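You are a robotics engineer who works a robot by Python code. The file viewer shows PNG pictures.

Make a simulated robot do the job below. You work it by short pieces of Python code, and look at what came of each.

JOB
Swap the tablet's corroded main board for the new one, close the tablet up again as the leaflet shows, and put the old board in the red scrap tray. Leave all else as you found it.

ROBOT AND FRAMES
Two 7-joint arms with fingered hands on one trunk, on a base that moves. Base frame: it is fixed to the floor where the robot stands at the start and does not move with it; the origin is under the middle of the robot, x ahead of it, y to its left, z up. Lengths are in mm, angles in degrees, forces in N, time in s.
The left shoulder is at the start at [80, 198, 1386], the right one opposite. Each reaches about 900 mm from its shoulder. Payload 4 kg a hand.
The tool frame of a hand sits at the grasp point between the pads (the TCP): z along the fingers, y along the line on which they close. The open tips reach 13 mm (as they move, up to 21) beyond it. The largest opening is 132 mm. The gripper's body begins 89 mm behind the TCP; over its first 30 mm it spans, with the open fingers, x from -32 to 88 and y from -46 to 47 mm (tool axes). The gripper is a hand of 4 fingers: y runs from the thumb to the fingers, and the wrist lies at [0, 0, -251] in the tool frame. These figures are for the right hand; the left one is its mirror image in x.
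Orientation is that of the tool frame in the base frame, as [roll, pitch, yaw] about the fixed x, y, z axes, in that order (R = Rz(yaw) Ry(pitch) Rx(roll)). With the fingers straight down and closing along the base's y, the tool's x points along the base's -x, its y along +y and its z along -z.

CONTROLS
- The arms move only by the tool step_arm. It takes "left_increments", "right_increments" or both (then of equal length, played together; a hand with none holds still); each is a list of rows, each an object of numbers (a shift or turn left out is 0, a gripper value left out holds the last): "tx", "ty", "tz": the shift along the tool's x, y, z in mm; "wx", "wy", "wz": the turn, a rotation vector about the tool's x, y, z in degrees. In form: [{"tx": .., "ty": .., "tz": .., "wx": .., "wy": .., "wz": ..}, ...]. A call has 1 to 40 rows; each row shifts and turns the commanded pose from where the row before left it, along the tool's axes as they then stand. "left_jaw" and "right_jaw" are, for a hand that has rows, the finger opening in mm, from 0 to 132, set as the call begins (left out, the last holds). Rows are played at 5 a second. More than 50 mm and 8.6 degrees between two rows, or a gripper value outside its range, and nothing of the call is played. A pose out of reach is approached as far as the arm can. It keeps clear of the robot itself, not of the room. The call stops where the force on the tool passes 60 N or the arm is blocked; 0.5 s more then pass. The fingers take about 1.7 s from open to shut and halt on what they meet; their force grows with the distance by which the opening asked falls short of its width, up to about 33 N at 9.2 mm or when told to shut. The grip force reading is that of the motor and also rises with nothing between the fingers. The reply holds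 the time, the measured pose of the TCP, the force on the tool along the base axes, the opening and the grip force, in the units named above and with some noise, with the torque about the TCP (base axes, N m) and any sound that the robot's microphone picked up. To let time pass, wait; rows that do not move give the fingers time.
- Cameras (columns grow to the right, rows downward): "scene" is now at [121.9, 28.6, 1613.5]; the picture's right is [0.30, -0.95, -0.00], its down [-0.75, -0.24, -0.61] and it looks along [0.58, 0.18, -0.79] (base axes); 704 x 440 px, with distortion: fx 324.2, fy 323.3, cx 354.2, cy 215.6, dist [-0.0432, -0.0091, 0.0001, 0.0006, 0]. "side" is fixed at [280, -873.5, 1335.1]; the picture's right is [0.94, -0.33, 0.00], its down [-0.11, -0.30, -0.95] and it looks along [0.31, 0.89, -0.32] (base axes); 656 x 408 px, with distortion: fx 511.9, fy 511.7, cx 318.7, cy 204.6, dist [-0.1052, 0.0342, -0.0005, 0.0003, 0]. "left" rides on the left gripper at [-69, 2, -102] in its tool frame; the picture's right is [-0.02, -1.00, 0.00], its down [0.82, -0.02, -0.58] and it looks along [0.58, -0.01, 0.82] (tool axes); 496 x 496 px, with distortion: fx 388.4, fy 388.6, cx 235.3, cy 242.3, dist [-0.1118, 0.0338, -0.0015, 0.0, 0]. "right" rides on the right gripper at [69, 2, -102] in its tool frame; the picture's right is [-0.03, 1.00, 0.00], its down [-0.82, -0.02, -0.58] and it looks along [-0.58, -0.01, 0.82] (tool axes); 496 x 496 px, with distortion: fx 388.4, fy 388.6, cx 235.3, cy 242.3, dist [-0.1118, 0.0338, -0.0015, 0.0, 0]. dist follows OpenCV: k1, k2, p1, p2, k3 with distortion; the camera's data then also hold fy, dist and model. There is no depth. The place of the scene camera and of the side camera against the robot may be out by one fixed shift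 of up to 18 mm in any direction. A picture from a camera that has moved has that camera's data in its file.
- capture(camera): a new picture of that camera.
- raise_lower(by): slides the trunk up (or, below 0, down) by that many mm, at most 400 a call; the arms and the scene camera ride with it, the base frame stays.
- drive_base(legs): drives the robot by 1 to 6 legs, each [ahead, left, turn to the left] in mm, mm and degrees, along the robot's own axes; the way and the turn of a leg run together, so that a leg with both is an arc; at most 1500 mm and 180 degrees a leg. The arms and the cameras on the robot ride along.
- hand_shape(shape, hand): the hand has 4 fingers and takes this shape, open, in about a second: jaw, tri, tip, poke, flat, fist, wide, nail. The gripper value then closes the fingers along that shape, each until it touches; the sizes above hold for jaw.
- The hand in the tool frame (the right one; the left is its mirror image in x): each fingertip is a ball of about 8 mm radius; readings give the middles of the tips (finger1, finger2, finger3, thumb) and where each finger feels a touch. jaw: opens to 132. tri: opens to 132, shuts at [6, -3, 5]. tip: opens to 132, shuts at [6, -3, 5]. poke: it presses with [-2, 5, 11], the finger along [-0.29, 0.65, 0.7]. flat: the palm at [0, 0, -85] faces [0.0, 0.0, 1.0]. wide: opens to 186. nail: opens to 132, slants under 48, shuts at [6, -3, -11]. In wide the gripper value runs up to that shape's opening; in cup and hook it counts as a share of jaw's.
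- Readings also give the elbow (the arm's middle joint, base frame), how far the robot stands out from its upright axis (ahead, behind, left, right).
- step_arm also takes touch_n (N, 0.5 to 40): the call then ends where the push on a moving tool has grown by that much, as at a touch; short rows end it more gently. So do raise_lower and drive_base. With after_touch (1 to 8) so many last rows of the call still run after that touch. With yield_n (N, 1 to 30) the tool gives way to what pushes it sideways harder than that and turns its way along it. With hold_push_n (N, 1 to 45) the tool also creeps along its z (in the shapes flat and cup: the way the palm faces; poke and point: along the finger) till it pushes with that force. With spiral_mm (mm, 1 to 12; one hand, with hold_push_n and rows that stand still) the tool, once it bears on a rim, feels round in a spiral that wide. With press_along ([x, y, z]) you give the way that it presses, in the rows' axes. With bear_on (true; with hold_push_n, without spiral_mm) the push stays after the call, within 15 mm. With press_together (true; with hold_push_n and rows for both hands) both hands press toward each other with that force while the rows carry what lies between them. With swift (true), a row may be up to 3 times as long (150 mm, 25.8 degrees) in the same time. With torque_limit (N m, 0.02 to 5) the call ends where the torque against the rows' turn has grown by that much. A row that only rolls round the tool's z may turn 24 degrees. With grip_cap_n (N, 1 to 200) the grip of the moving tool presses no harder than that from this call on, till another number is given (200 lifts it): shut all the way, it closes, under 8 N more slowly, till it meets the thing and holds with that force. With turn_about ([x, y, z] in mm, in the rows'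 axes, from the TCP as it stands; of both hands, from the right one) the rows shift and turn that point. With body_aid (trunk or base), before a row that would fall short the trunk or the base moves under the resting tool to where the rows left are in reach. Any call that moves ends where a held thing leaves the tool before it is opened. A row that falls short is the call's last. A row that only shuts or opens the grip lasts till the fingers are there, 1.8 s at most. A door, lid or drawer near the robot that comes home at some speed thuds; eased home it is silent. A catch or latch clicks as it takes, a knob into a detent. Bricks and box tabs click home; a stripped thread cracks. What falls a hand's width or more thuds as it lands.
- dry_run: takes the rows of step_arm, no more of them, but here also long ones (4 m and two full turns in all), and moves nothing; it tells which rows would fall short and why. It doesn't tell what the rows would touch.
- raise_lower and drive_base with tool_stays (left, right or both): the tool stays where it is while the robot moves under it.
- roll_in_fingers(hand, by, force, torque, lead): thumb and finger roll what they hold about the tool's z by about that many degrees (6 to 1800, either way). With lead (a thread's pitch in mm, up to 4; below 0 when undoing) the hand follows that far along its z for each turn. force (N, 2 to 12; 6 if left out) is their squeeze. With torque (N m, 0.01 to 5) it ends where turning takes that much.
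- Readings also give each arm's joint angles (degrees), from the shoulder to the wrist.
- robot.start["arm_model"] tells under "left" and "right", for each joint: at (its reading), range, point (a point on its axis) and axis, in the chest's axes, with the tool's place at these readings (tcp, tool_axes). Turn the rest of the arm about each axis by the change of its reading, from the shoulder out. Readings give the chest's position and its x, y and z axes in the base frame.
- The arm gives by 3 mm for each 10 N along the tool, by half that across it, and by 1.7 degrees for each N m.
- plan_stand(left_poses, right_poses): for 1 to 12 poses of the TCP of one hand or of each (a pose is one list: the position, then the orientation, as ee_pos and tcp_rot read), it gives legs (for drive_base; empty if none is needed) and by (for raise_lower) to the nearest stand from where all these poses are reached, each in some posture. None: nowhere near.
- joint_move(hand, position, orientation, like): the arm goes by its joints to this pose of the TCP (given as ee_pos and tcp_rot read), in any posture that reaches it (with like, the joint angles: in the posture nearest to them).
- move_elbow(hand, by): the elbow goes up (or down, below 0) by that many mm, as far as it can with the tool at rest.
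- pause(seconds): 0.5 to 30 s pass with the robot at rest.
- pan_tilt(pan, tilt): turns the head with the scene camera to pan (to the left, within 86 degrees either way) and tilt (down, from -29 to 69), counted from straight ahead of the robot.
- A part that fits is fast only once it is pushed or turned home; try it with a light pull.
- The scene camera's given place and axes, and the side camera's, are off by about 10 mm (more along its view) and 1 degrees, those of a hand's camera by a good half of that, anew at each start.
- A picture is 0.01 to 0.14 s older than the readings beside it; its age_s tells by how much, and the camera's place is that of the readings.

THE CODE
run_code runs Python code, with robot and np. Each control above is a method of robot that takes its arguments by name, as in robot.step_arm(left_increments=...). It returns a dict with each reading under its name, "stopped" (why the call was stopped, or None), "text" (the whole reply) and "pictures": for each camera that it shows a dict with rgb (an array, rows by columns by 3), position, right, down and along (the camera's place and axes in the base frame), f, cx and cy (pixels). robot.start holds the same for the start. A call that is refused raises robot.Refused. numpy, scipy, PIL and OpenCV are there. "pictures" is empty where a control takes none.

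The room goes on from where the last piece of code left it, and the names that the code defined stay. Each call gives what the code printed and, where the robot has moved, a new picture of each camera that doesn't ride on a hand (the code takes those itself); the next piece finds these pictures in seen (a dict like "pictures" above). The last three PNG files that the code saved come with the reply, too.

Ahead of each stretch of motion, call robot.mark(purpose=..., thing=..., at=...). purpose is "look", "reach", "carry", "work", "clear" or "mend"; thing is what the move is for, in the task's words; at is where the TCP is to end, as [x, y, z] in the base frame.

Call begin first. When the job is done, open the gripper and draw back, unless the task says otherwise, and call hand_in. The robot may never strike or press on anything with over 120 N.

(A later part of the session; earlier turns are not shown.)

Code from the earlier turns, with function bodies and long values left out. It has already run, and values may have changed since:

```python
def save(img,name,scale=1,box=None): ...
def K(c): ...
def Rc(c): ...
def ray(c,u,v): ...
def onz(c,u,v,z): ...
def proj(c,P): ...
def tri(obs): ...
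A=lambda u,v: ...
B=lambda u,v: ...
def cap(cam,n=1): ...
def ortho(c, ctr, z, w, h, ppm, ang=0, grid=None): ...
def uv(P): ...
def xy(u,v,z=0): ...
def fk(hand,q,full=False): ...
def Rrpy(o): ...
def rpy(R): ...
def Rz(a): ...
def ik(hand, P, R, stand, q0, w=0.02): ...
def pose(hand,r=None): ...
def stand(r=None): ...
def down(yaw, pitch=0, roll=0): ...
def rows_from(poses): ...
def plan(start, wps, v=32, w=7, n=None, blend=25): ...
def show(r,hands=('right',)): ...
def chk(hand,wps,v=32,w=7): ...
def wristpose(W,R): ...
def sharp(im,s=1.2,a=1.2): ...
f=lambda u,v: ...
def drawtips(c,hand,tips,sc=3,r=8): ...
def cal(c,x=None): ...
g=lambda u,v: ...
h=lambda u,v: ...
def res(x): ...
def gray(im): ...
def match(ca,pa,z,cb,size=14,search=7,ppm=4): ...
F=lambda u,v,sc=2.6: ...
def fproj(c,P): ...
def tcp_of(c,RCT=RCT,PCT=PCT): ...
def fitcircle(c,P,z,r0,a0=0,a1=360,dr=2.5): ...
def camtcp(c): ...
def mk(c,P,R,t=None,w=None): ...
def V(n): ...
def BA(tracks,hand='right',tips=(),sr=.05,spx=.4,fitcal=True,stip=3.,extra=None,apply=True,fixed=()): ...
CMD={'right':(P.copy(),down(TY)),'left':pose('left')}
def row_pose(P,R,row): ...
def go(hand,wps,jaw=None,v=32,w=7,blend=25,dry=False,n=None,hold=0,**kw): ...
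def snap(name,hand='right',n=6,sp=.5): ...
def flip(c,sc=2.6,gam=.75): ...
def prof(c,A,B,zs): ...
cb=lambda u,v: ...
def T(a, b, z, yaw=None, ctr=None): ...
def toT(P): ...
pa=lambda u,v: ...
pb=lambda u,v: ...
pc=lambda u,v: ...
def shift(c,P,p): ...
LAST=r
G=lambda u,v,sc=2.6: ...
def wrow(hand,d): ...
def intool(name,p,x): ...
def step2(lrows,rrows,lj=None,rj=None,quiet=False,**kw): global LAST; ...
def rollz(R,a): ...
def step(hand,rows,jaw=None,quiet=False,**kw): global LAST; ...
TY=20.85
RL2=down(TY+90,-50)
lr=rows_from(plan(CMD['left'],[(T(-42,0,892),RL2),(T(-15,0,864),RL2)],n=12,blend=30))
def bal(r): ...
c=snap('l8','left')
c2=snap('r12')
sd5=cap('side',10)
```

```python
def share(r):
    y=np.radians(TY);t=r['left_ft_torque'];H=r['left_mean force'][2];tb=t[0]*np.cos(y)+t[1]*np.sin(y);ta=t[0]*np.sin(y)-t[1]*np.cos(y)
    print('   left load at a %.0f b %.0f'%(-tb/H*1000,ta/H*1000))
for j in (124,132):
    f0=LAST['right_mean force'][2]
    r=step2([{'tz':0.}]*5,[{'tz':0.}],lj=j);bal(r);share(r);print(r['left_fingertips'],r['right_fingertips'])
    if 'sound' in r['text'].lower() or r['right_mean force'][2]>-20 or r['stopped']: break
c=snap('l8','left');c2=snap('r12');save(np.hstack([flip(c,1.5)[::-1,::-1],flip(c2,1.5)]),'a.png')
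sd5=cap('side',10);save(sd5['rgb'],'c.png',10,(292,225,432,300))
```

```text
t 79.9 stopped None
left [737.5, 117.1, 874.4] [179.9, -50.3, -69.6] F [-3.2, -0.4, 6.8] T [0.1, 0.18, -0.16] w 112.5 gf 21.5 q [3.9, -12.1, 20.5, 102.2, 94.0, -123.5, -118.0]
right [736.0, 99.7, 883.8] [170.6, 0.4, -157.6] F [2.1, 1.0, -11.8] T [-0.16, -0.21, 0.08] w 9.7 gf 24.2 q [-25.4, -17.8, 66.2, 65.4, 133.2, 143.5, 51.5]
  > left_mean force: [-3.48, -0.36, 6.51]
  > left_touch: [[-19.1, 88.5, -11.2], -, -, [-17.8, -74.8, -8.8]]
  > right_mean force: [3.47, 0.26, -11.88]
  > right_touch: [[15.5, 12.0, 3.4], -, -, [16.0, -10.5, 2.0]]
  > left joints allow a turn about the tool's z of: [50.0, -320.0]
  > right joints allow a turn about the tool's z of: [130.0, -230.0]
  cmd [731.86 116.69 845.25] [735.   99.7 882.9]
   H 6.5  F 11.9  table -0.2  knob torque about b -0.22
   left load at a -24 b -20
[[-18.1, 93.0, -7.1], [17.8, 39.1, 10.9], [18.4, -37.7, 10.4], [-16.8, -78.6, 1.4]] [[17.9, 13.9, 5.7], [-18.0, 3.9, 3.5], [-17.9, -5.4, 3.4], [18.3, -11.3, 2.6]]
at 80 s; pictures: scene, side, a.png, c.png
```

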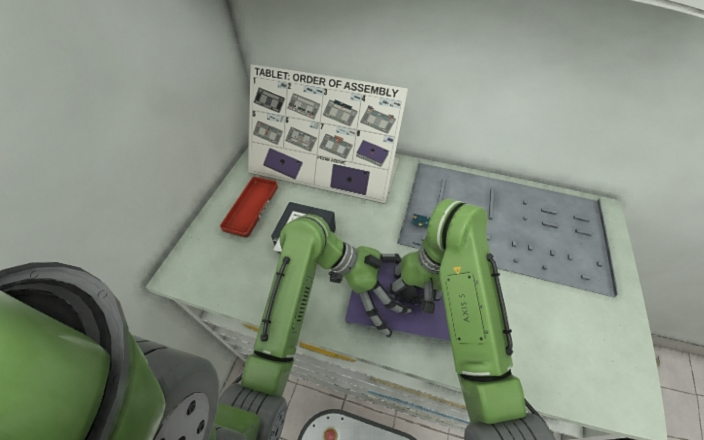

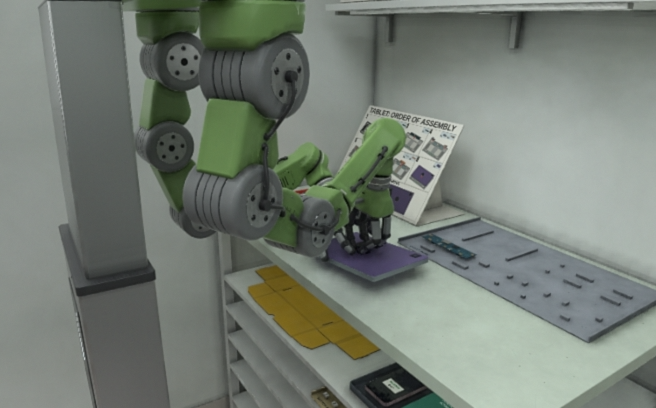

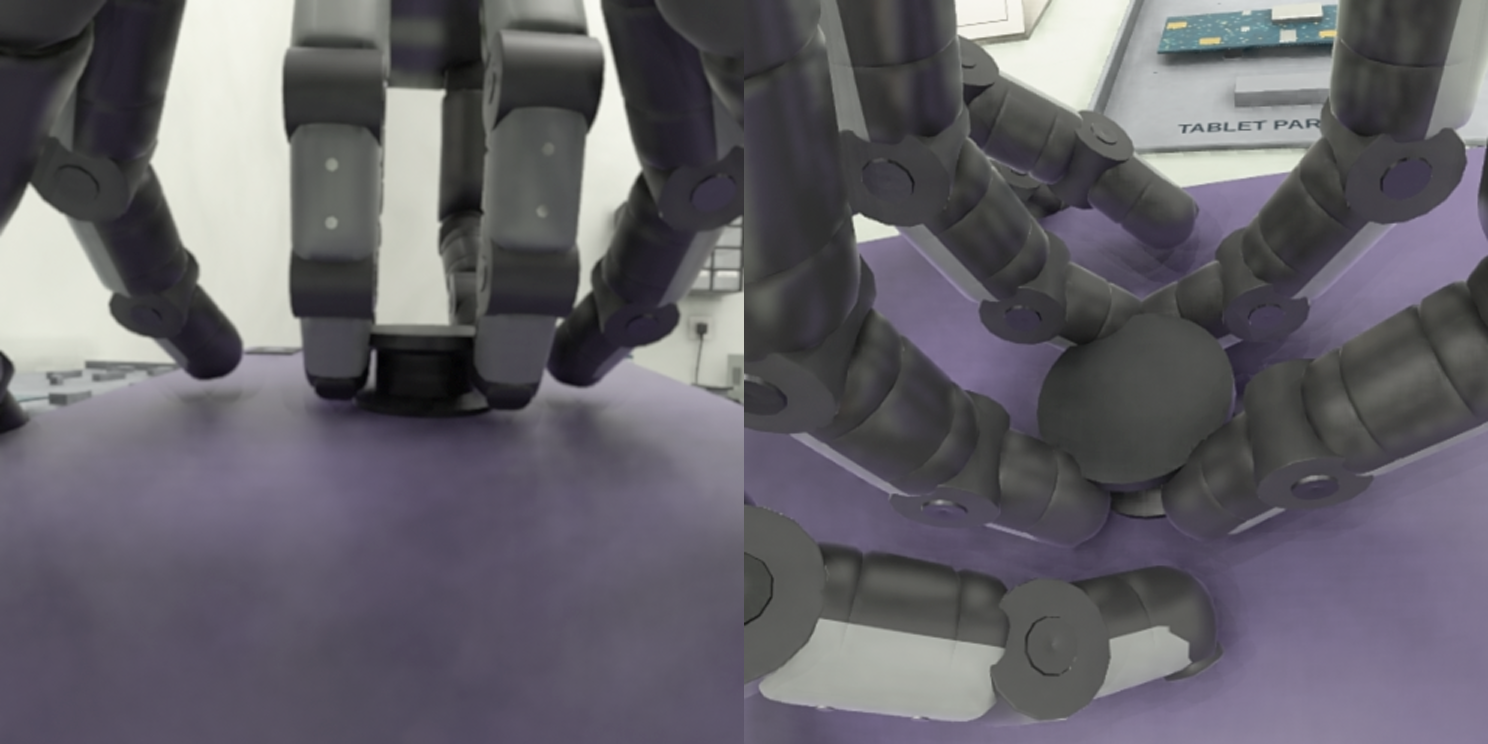

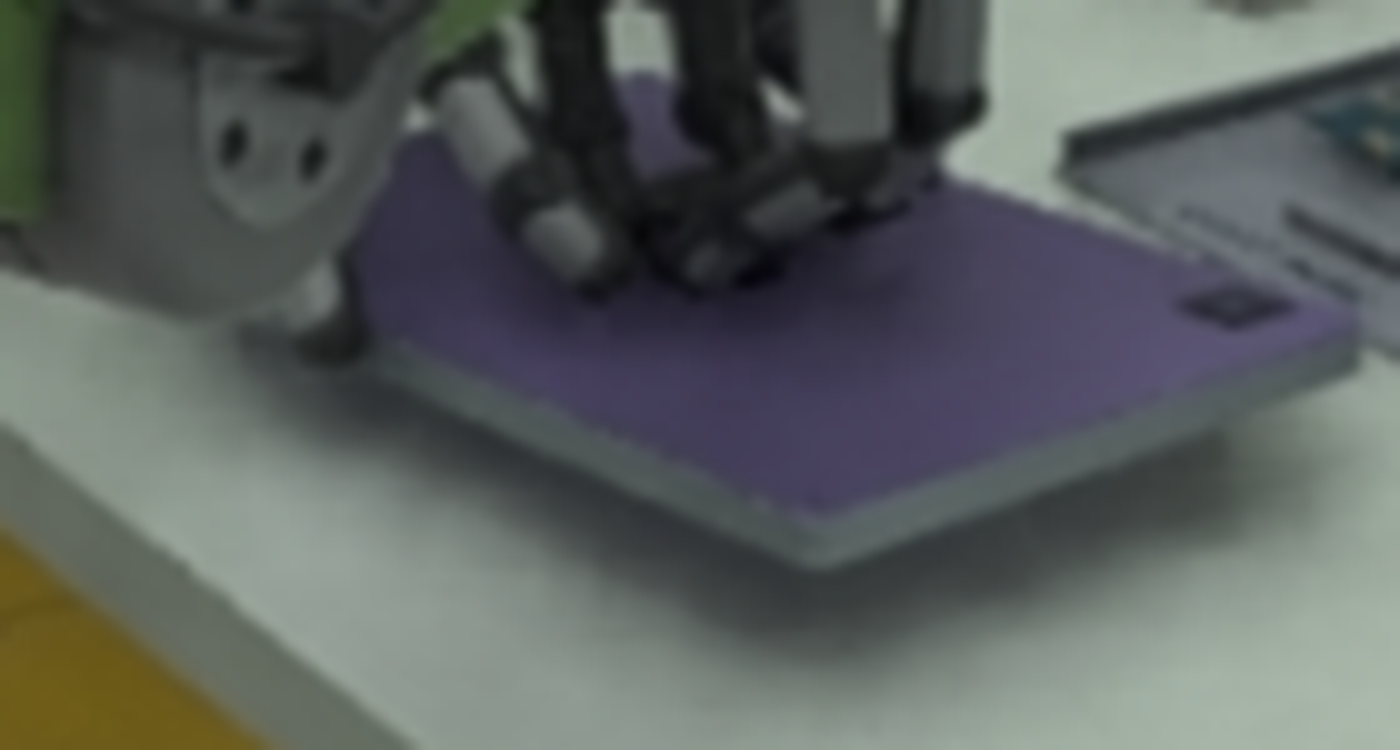

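```python
CMD['left']=(np.array([737.5,117.1,872.0]),down(TY+90,-50.2))
robot.mark(purpose='mend',thing='tablet',at=[735,99.7,873])
r=step2([wrow('left',[0,0,-2])]*4+[{'tz':0.}],[wrow('right',[0,0,-2.6])]*4);bal(r)
print(toT(pose('left')[0]),toT(pose('right')[0]))
RL3=down(TY+88.5,-57)
tgt=T(-1,5.5,862.5)
lr=[{'tz':0.}]*3+rows_from(plan(CMD['left'],[(tgt,RL3)],n=6))
print(robot.dry_run(left_increments=lr)['text'])
for nm,p in (('cam',[-88,0,-105]),('camlo',[-82,0,-95]),('palm',[32,0,-89]),('wrist',[0,0,-251])): print(nm,toT(tgt+RL3@np.array(p)))
c=snap('l8','left');c2=snap('r12');save(np.hstack([flip(c,1.5)[::-1,::-1],flip(c2,1.5)]),'a.png')
sd5=cap('side',10);save(sd5['rgb'],'c.png',10,(292,225,432,300))
```

```text
t 81.4 stopped None
left [736.0, 115.8, 855.4] [-179.6, -49.7, -69.5] F [-1.9, -2.0, 43.1] T [0.58, 0.88, -0.02] w 126.3 gf 7.1 q [3.6, -12.1, 18.4, 101.4, 90.5, -119.5, -122.4]
right [734.2, 98.6, 867.8] [170.2, 0.4, -157.8] F [4.0, 0.1, -21.3] T [0.04, -0.25, -0.04] w 7.1 gf 24.1 q [-25.2, -17.3, 62.7, 66.7, 135.9, 140.1, 53.8]
  > left_touch: [[-21.5, 91.7, -13.6], -, -, [-15.9, -78.2, -10.5]]
  > right_touch: [[14.5, 10.1, 3.8], -, -, [17.3, -10.4, 1.1]]
  > left joints allow a turn about the tool's z of: [40.0, -320.0]
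  > right joints allow a turn about the tool's z of: [130.0, -230.0]
  cmd [737.5 117.1 864. ] [735.   99.7 872.5]
Traceback (most recent call last):
  File "code53", line 4, in <module>
    r=step2([wrow('left',[0,0,-2])]*4+[{'tz':0.}],[wrow('right',[0,0,-2.6])]*4);bal(r)
                                                                                ~~~^^^
  File "code50", line 3, in bal
    H=r['left_mean force'][2];Fp=-r['right_mean force'][2];y=np.radians(TY);tb=r['right_ft_torque'][0]*np.cos(y)+r['right_ft_torque'][1]*np.sin(y)
      ~^^^^^^^^^^^^^^^^^^^
KeyError: 'left_mean force'
at 82 s; pictures: scene, side
```

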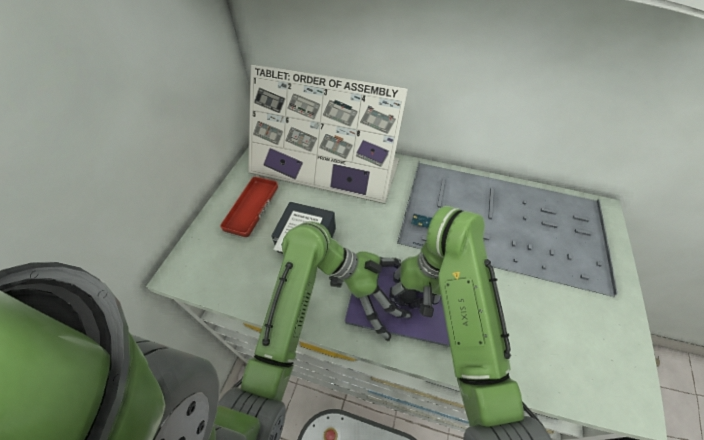

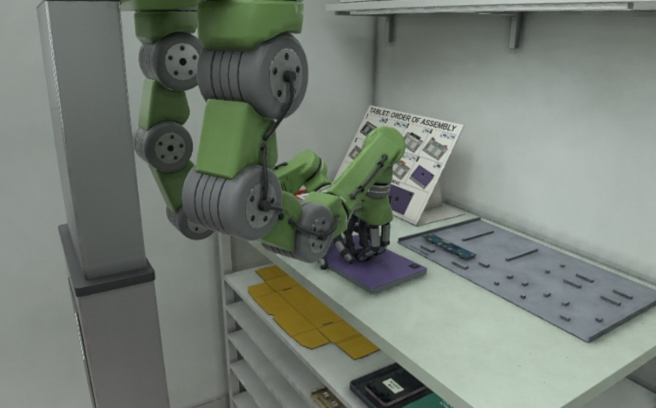

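```python
CMD['left']=(np.array([731.86,116.69,837.25]),RL2)
r=step2([wrow('left',[0,0,7.5])]*3+[{'tz':0.}]*2,[{'tz':0.}]);bal(r);print(r['left_fingertips'],r['right_fingertips'])
print(toT(pose('left')[0]),toT(pose('right')[0]))
c=snap('l8','left');c2=snap('r12');save(np.hstack([flip(c,1.5)[::-1,::-1],flip(c2,1.5)]),'a.png')
sd5=cap('side',10);save(sd5['rgb'],'c.png',10,(292,225,432,300))
```

```text
t 83.0 stopped None
left [733.5, 116.0, 866.5] [-178.6, -50.0, -70.6] F [-1.2, 1.7, 12.1] T [0.24, -0.1, -0.12] w 97.1 gf 21.8 q [3.8, -13.2, 19.8, 102.9, 91.9, -121.3, -120.9]
right [735.5, 98.7, 870.4] [170.3, 0.1, -157.7] F [1.8, -1.9, -14.3] T [-0.1, -0.1, 0.0] w 7.2 gf 24.1 q [-25.3, -17.5, 63.6, 66.3, 135.0, 141.2, 53.1]
  > left_mean force: [-1.42, 1.86, 12.13]
  > left_touch: [[-19.9, 83.2, -13.1], [18.4, 30.2, 15.8], -, [-18.2, -76.0, 0.7]]
  > right_mean force: [1.91, -2.12, -14.06]
  > right_touch: [[14.7, 12.5, 1.8], -, -, [17.3, -10.6, 2.4]]
  > left joints allow a turn about the tool's z of: [50.0, -320.0]
  > right joints allow a turn about the tool's z of: [130.0, -230.0]
  cmd [731.86 116.69 859.75] [735.   99.7 872.5]
   H 12.1  F 14.1  table 3.3  knob torque about b -0.13
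[[-17.8, 92.0, -5.1], [17.5, 35.4, 10.7], [17.7, -34.0, 10.2], [-16.3, -79.9, 2.1]] [[17.6, 12.8, 5.3], [-17.8, 3.7, 4.4], [-17.9, -5.7, 4.6], [20.4, -9.4, 3.7]]
[-13.78   4.28 866.5 ] [  3.1  -0.  870.4]
at 83 s; pictures: scene, side, a.png, c.png
```

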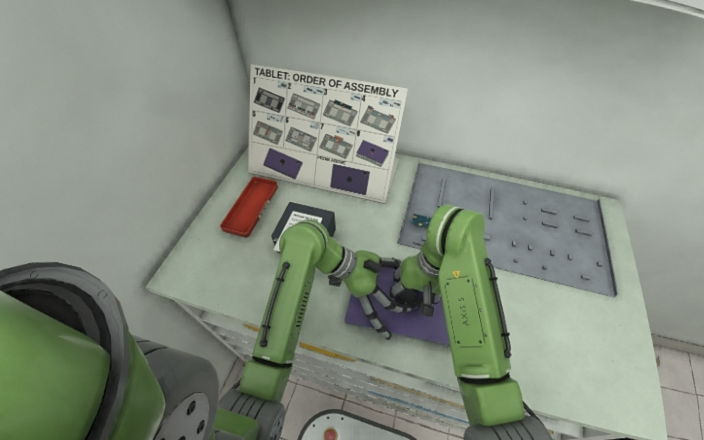

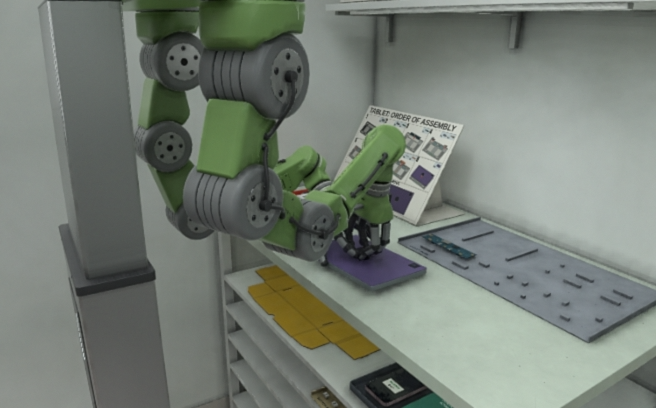

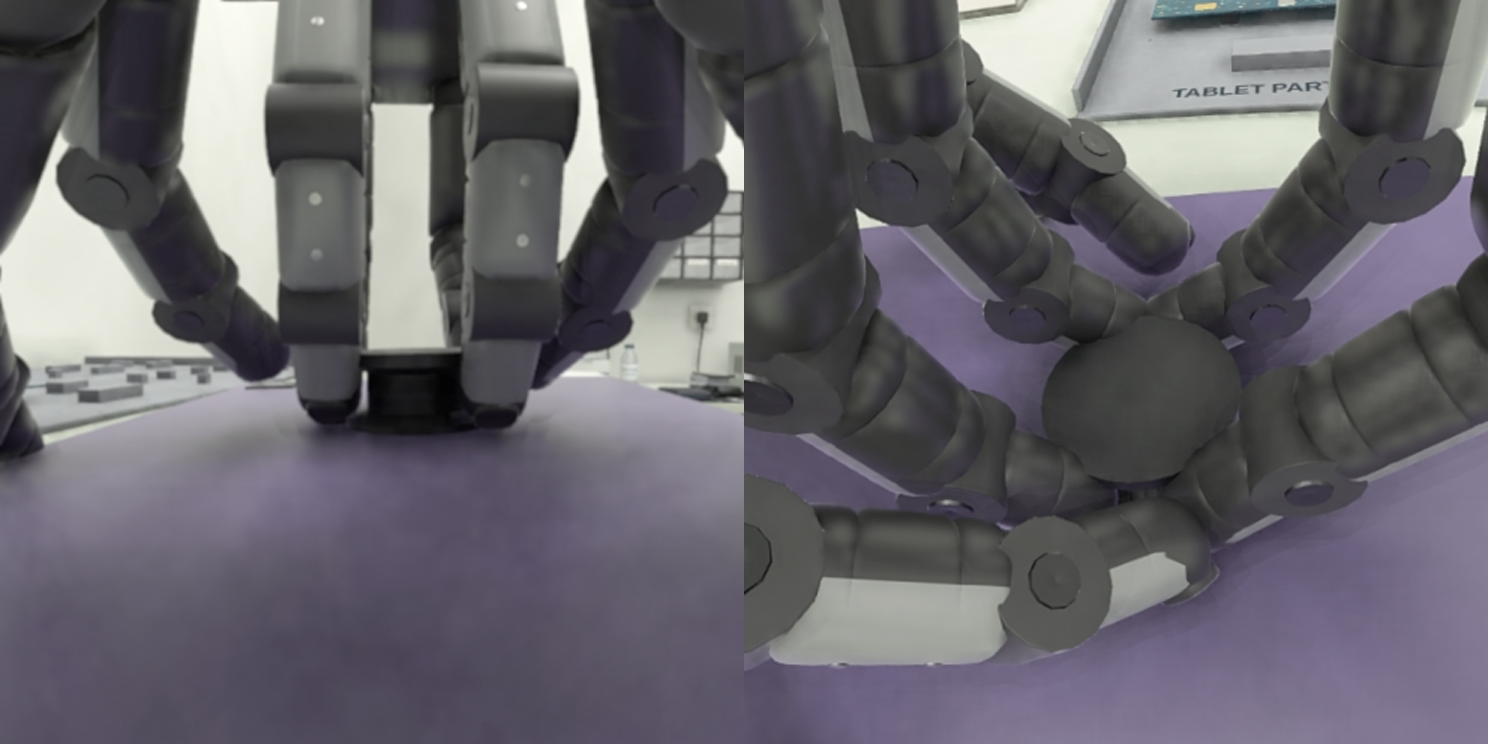

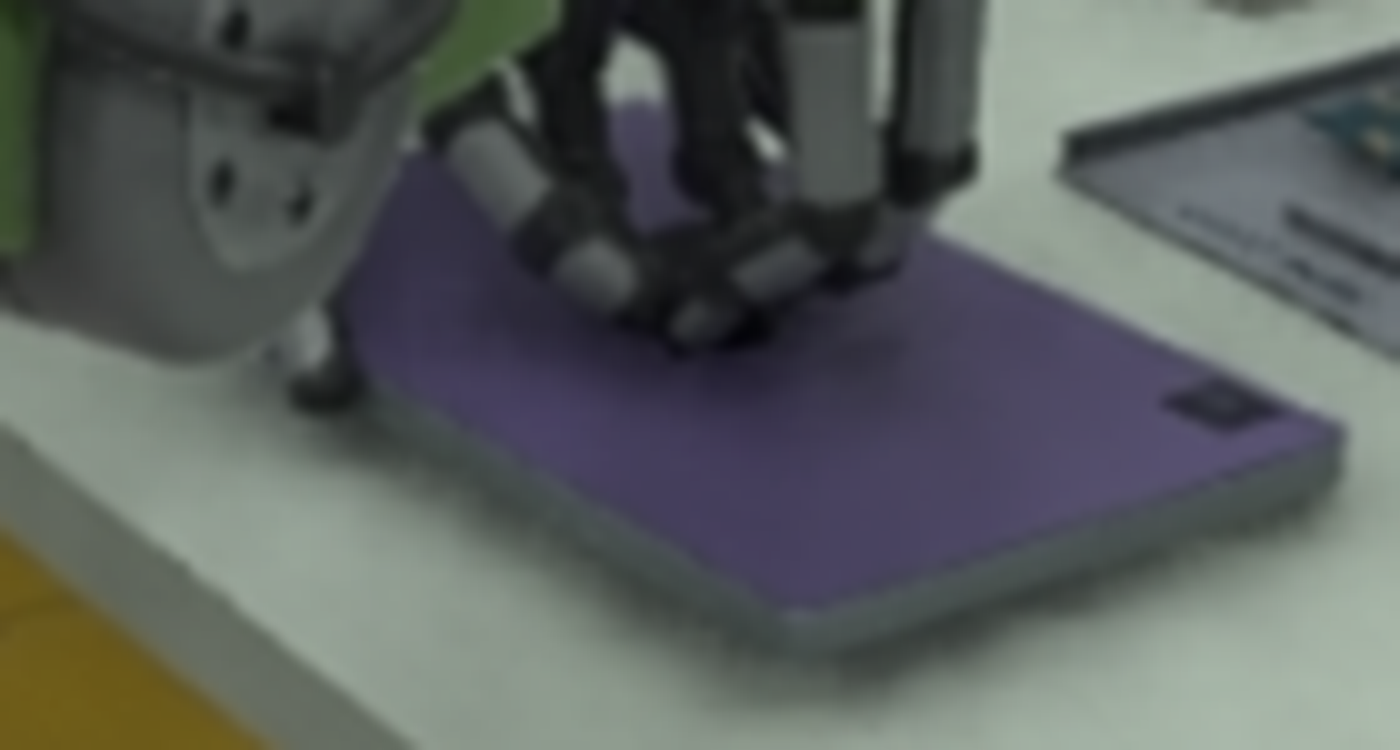

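```python
RL3=down(TY+88.5,-56.5)
tgt=T(1,4.5,866)
lr=[wrow('left',[0,0,1.5])]*3;P_,R_=CMD['left'];lr+=rows_from(plan((P_+[0,0,4.5],R_),[(tgt,RL3)],n=6))
rr=[wrow('right',[0,0,-1.3])]*3+[{'tz':0.}]*2+[dict(wx=.75)]*4
t=robot.dry_run(left_increments=lr,right_increments=rr)['text'];print(t)
for nm,p in (('cam',[-88,0,-105]),('palm',[32,0,-89]),('wrist',[0,0,-251])): print(nm,toT(tgt+RL3@np.array(p)))
if 'every row' in t:
    r=step2(lr+[{'tz':0.}]*2,rr,lj=182,rj=40);print(r['left_fingertips'],r['right_fingertips'])
c=snap('l8','left');c2=snap('r12');save(flip(c,2)[::-1,::-1],'a.png');save(flip(c2),'b.png')
sd5=cap('side',10);save(sd5['rgb'],'c.png',10,(292,225,432,300))
```

```text
every row is in reach
left fingertips at the last pose, as now bent (base frame): [[648.0, 86.0, 854.0], [715.0, 73.0, 875.0], [770.0, 93.0, 876.0], [813.0, 134.0, 852.0]]
right fingertips at the last pose, as now bent (base frame): [[713.0, 105.0, 864.0], [750.0, 110.0, 865.0], [754.0, 102.0, 863.0], [719.0, 83.0, 865.0]]
cam [-135.08    8.06  850.57]
palm [-55.53   5.98 941.81]
wrist [-208.23    9.98 1004.54]
t 85.5 stopped None
left [739.3, 100.3, 866.4] [-179.6, -56.4, -71.1] F [0.9, 0.0, 0.5] T [-0.02, 0.01, -0.03] w 183.6 gf 0.1 q [3.9, -11.6, 17.6, 99.6, 96.0, -117.2, -125.8]
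right [734.5, 100.9, 869.3] [173.1, 0.2, -157.6] F [-0.1, 0.3, 2.1] T [-0.07, -0.01, -0.01] w 41.1 gf 0.0 q [-27.2, -16.9, 64.0, 65.0, 131.8, 141.6, 53.6]
  > left_mean force: [0.1, 0.09, -0.13]
  > right_mean force: [-0.21, 0.37, 2.39]
  > right_touch: [-, -, [-15.6, -27.6, 14.7], [20.1, -32.2, 13.7]]
  > left joints allow a turn about the tool's z of: [40.0, -320.0]
  > right joints allow a turn about the tool's z of: [130.0, -230.0]
  cmd [738.96 102.27 866.  ] [735.   99.7 868.6]
[[-18.7, 102.2, -13.1], [18.3, 98.4, -10.5], [18.2, -99.6, -11.0], [-19.0, -101.6, -13.7]] [[18.1, 27.9, 4.9], [-18.3, 28.1, 5.7], [-17.9, -28.5, 5.6], [18.4, -28.9, 5.5]]
at 85 s; pictures: scene, side, a.png, b.png, c.png
```

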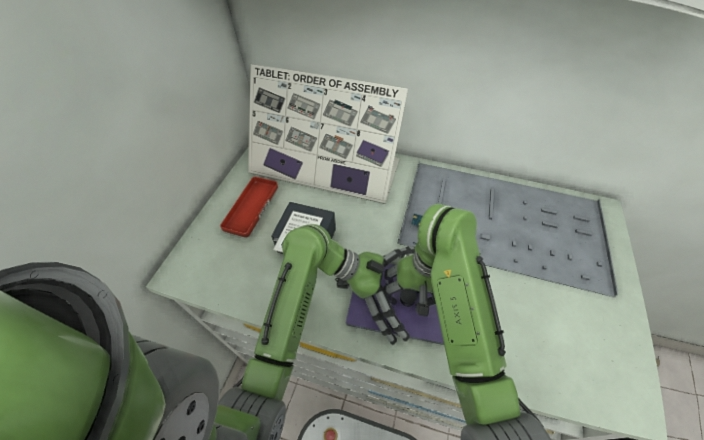

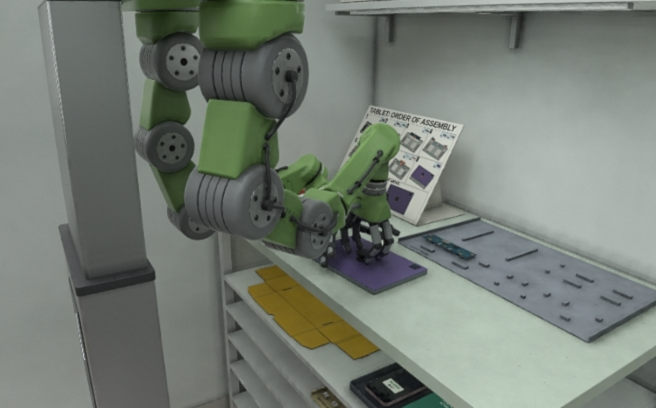

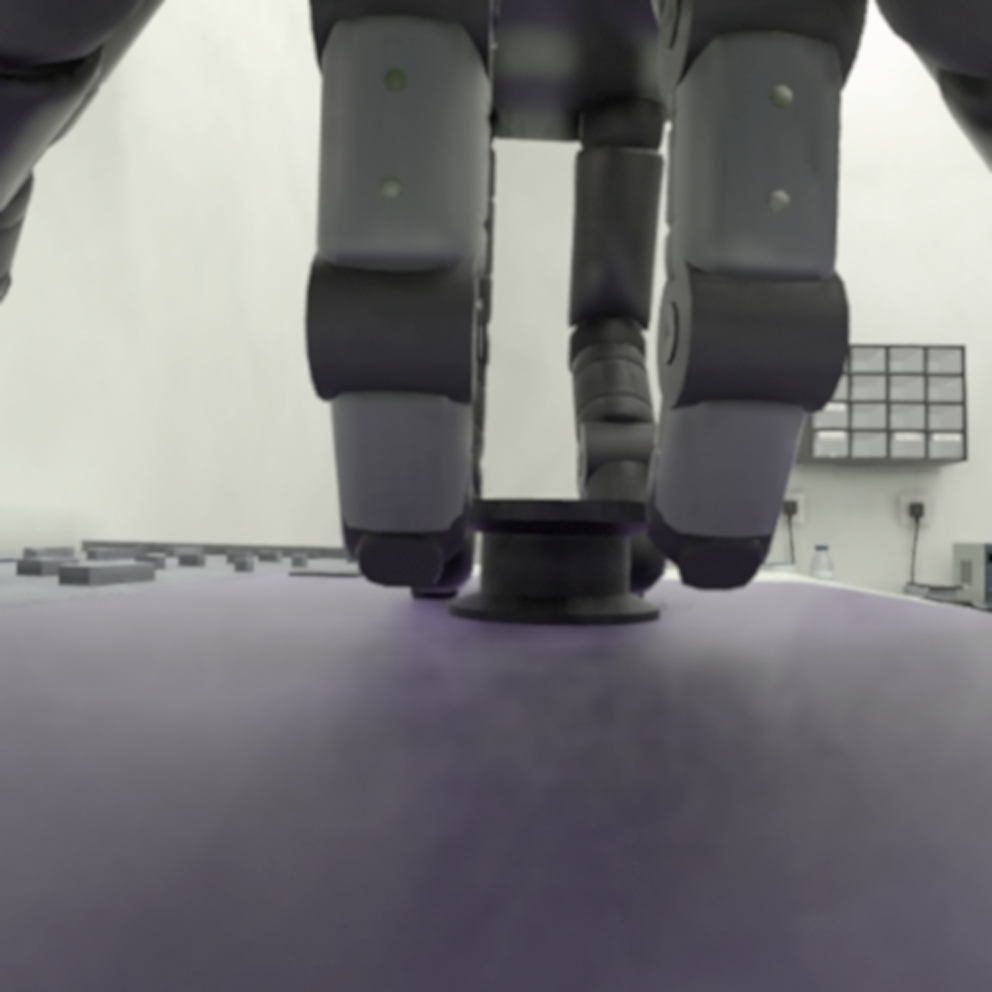

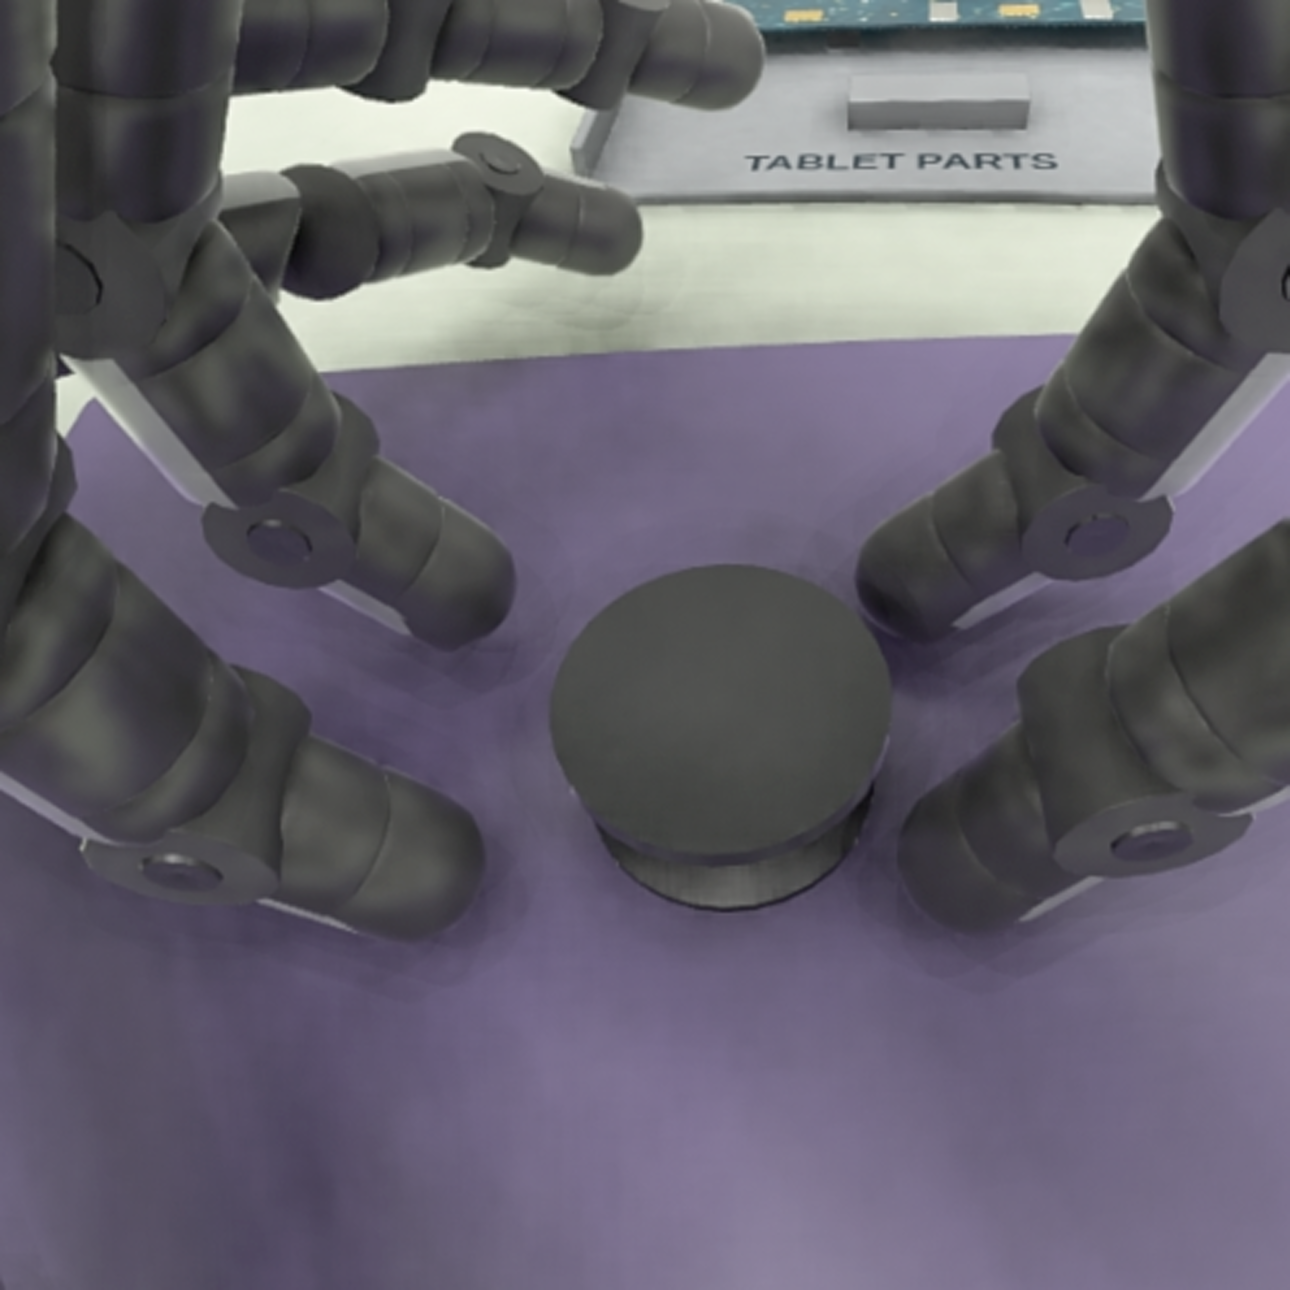

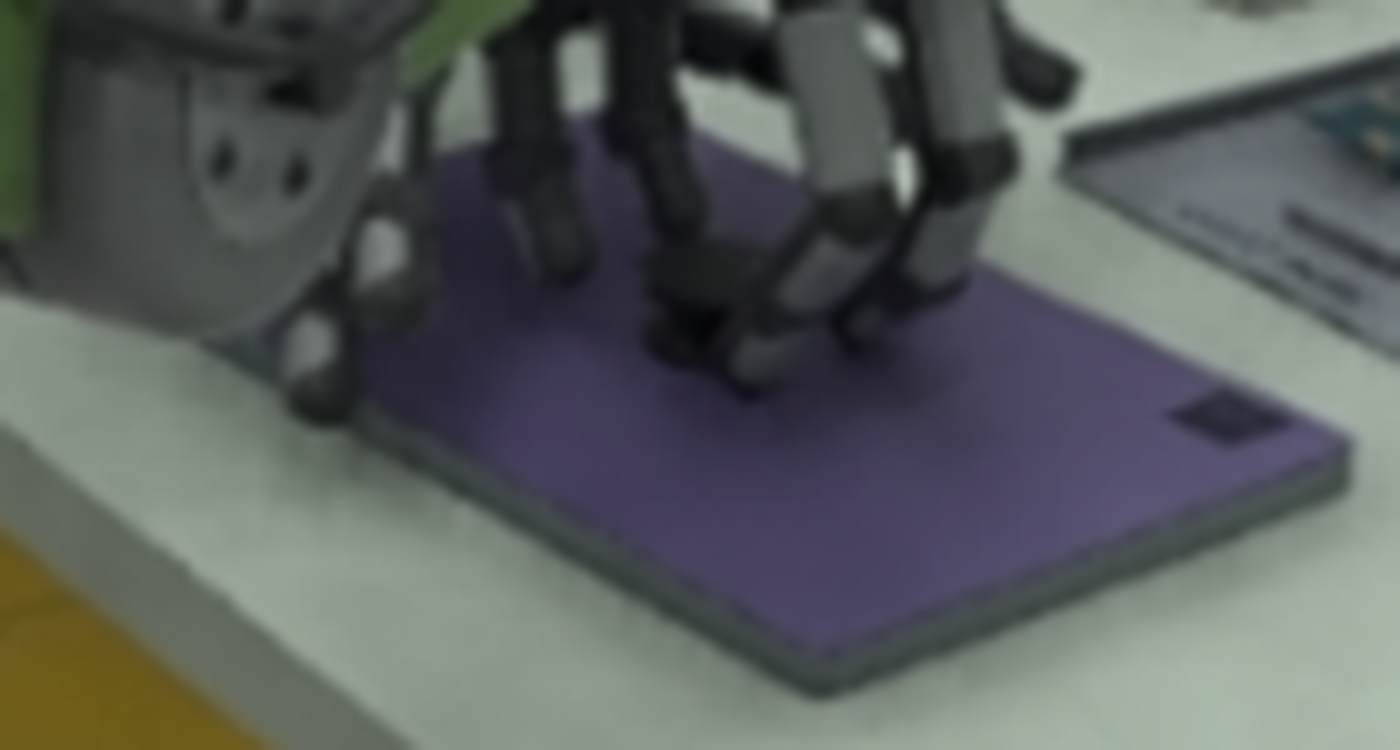

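```python
c=V('r12');zk=869.5
C,r_=fitcircle(c,onz(c,*F(721,708),zk),zk,18.3,TY-110,TY+110);P,R=c['tcp'];kt=R.T@(C-P);print(C,r_,kt,toT(C))
e=[toT(onz(c,*F(*p),852.5)) for p in ((340,371),(700,348),(1060,335))];dy=np.degrees(np.arctan2(e[2][1]-e[0][1],e[2][0]-e[0][0]));print(e,dy)
TC=C[:2].copy();TY=TY+dy;print(TC,TY,'left tcp',toT(CMD['left'][0]))
robot.mark(purpose='reach',thing='back cover',at=[C[0],C[1],868])
# neck centre of the knob, 9 mm over the cover, midway between the tips
neck=np.r_[C[:2],862.3];tgt=neck-CMD['right'][1]@np.array([0.3,0,5]);print(tgt)
r=go('right',[(tgt+[0,0,.6],CMD['right'][1])],n=2,hold=6,jaw=0,grip_cap_n=18);print(r['right_fingertips'])
c2=snap('r12');save(flip(c2),'b.png')
```

```text
[734.11  96.19 869.5 ] 18.017714899322602 [ 2.16 -2.77 -1.24] [  4.95  -2.2  869.5 ]
[array([-61.71,  81.2 , 852.5 ]), array([  1.99,  77.6 , 852.5 ]), array([ 60.26,  74.01, 852.5 ])] -3.3707555063803802
[734.11  96.19] 17.47924449361962 left tcp [ -4.34   6.45 866.  ]
[734.62  95.74 867.26]
t 88.2 stopped None
right [735.4, 96.0, 867.0] [173.3, 0.0, -157.7] F [-0.8, -0.2, 0.5] T [-0.14, -0.01, 0.01] w 11.7 gf 16.9 q [-26.8, -17.6, 64.4, 65.3, 131.5, 141.8, 53.0]
  > left_mean force: [-0.11, 0.11, 0.1]
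  > right_mean force: [0.01, 0.06, 0.0]
  > right_touch: [[14.7, 11.7, 0.7], [-15.6, 12.5, 1.2], [-16.2, -5.0, -0.9], [14.6, -8.1, 3.8]]
  > right joints allow a turn about the tool's z of: [130.0, -230.0]
  cmd [734.62  95.74 867.86] reading-cmd [ 0.78  0.26 -0.86]
[[17.6, 13.3, 4.0], [-18.0, 10.7, 4.0], [-17.6, -6.2, 2.9], [19.5, -7.6, 2.0]]
at 88 s; pictures: scene, side, b.png
```

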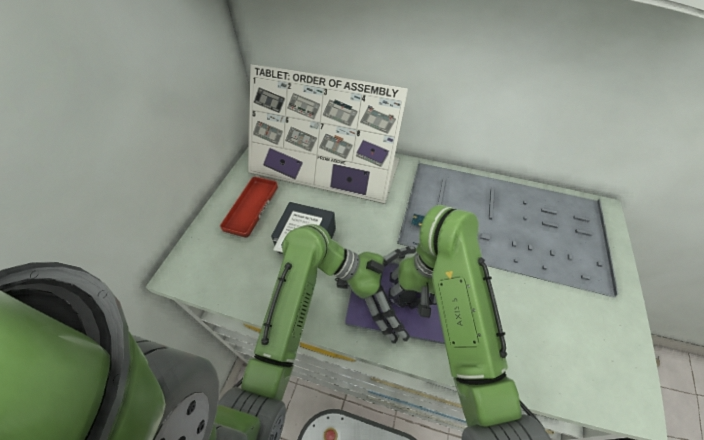

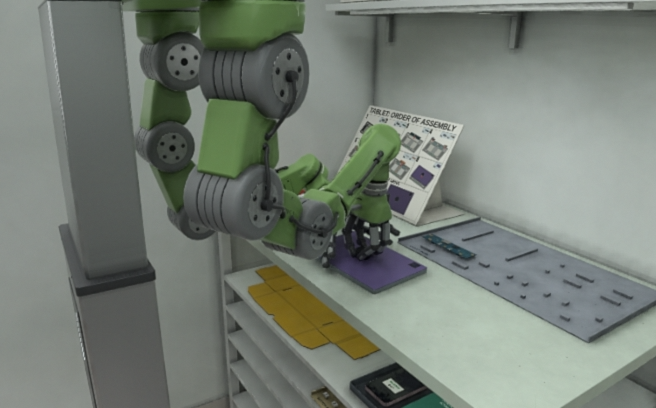

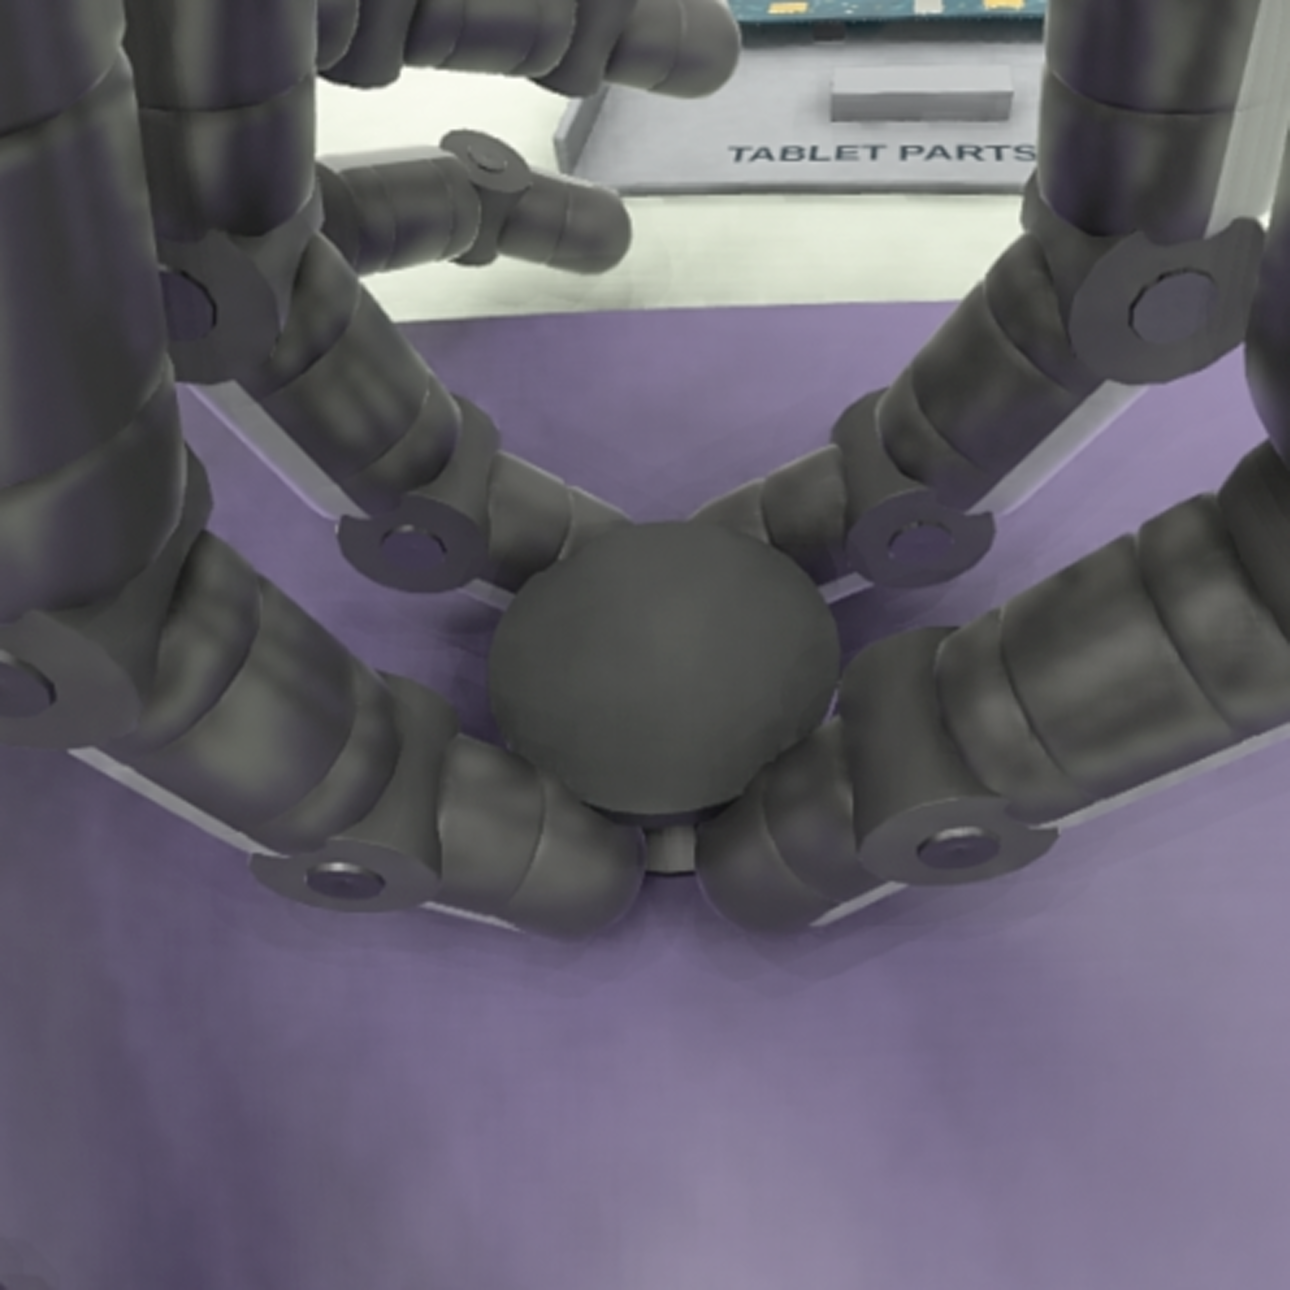

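```python
robot.mark(purpose='work',thing='back cover and tablet frame',at=[734.6,95.7,874])
r=step2([wrow('left',np.array([0,0,-1.1])+(T(1,0,0)-T(0,0,0))*.75)]*4,[wrow('right',[0,0,1.5])]*4,lj=176)
r=step('left',[{'tz':0.}]*8,jaw=125,grip_cap_n=14);show(r);bal(r);share(r);print(r['left_fingertips'],r['right_fingertips'])
def look2():
    c=snap('l8','left');c2=snap('r12');save(np.hstack([flip(c,1.5)[::-1,::-1],flip(c2,1.5)]),'a.png')
    sd5=cap('side',10);save(sd5['rgb'],'c.png',10,(292,225,432,300))
look2()
```

```text
t 89.5 stopped None
left [739.7, 97.6, 862.6] [179.7, -56.4, -70.6] F [-2.2, 0.2, 3.9] T [0.11, 0.28, 0.0] w 175.7 gf 0.0 q [3.4, -11.5, 17.4, 99.3, 95.4, -116.5, -125.9]
right [734.9, 96.8, 871.6] [173.4, 0.6, -157.7] F [1.1, -0.1, -9.0] T [-0.09, -0.3, -0.03] w 10.3 gf 18.2 q [-26.9, -18.0, 65.0, 65.7, 131.1, 142.2, 52.8]
  > left_touch: [[-21.9, 85.9, -20.5], -, -, [-23.7, -76.7, -40.2]]
  > right_touch: [[15.1, 11.6, 0.4], [-16.6, 11.0, 2.0], [-18.4, -5.2, 1.2], [14.7, -6.1, 3.0]]
  > left joints allow a turn about the tool's z of: [40.0, -320.0]
  > right joints allow a turn about the tool's z of: [130.0, -230.0]
  cmd [739.86  99.41 861.6 ] [734.62  95.74 873.86]
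t 91.4 stopped None
left [740.6, 99.0, 866.2] [-178.8, -56.4, -71.8] F [-1.3, 2.2, 10.2] T [0.21, -0.06, 0.02] w 132.5 gf 13.8 q [3.5, -11.6, 17.5, 99.8, 95.2, -116.3, -126.4]
  > left_mean force: [-0.13, 1.07, 6.61]
  > left_touch: [[-20.8, 88.2, -13.8], [19.5, 34.4, -62.3], -, [-21.2, -74.5, -20.5]]
  > right_mean force: [0.16, -1.04, -11.83]
  > right_touch: [[15.4, 11.9, 0.5], [-15.2, 11.5, 0.3], [-16.9, -5.6, -1.2], [14.7, -6.9, 3.8]]
  > left joints allow a turn about the tool's z of: [40.0, -320.0]
  cmd [739.86  99.41 861.6 ] reading-cmd [ 0.74 -0.41  4.6 ]
t 91.4 stopped None
right [734.0, 97.0, 871.0] [173.5, -0.2, -157.8] F [1.1, -1.2, -14.9] T [-0.26, 0.15, -0.04] w 10.2 gf 17.8 q [-26.9, -17.6, 65.1, 64.7, 130.8, 142.8, 52.5]
  > left_mean force: [-0.13, 1.07, 6.61]
  > left_touch: [[-20.8, 88.2, -13.8], [19.5, 34.4, -62.3], -, [-21.2, -74.5, -20.5]]
  > right_mean force: [0.16, -1.04, -11.83]
  > right_touch: [[15.4, 11.9, 0.5], [-15.2, 11.5, 0.3], [-16.9, -5.6, -1.2], [14.7, -6.9, 3.8]]
  > left joints allow a turn about the tool's z of: [40.0, -320.0]
   H 6.6  F 11.8  table -0.0  knob torque about b -0.20
   left load at a -28 b 18
[[-18.2, 95.1, -8.2], [18.7, 52.0, 10.9], [17.9, -45.9, 11.0], [-18.1, -81.1, 0.0]] [[18.1, 13.1, 5.2], [-18.6, 11.0, 4.0], [-17.7, -4.2, 2.3], [19.3, -7.1, 2.5]]
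at 91 s; pictures: scene, side, a.png, c.png
```

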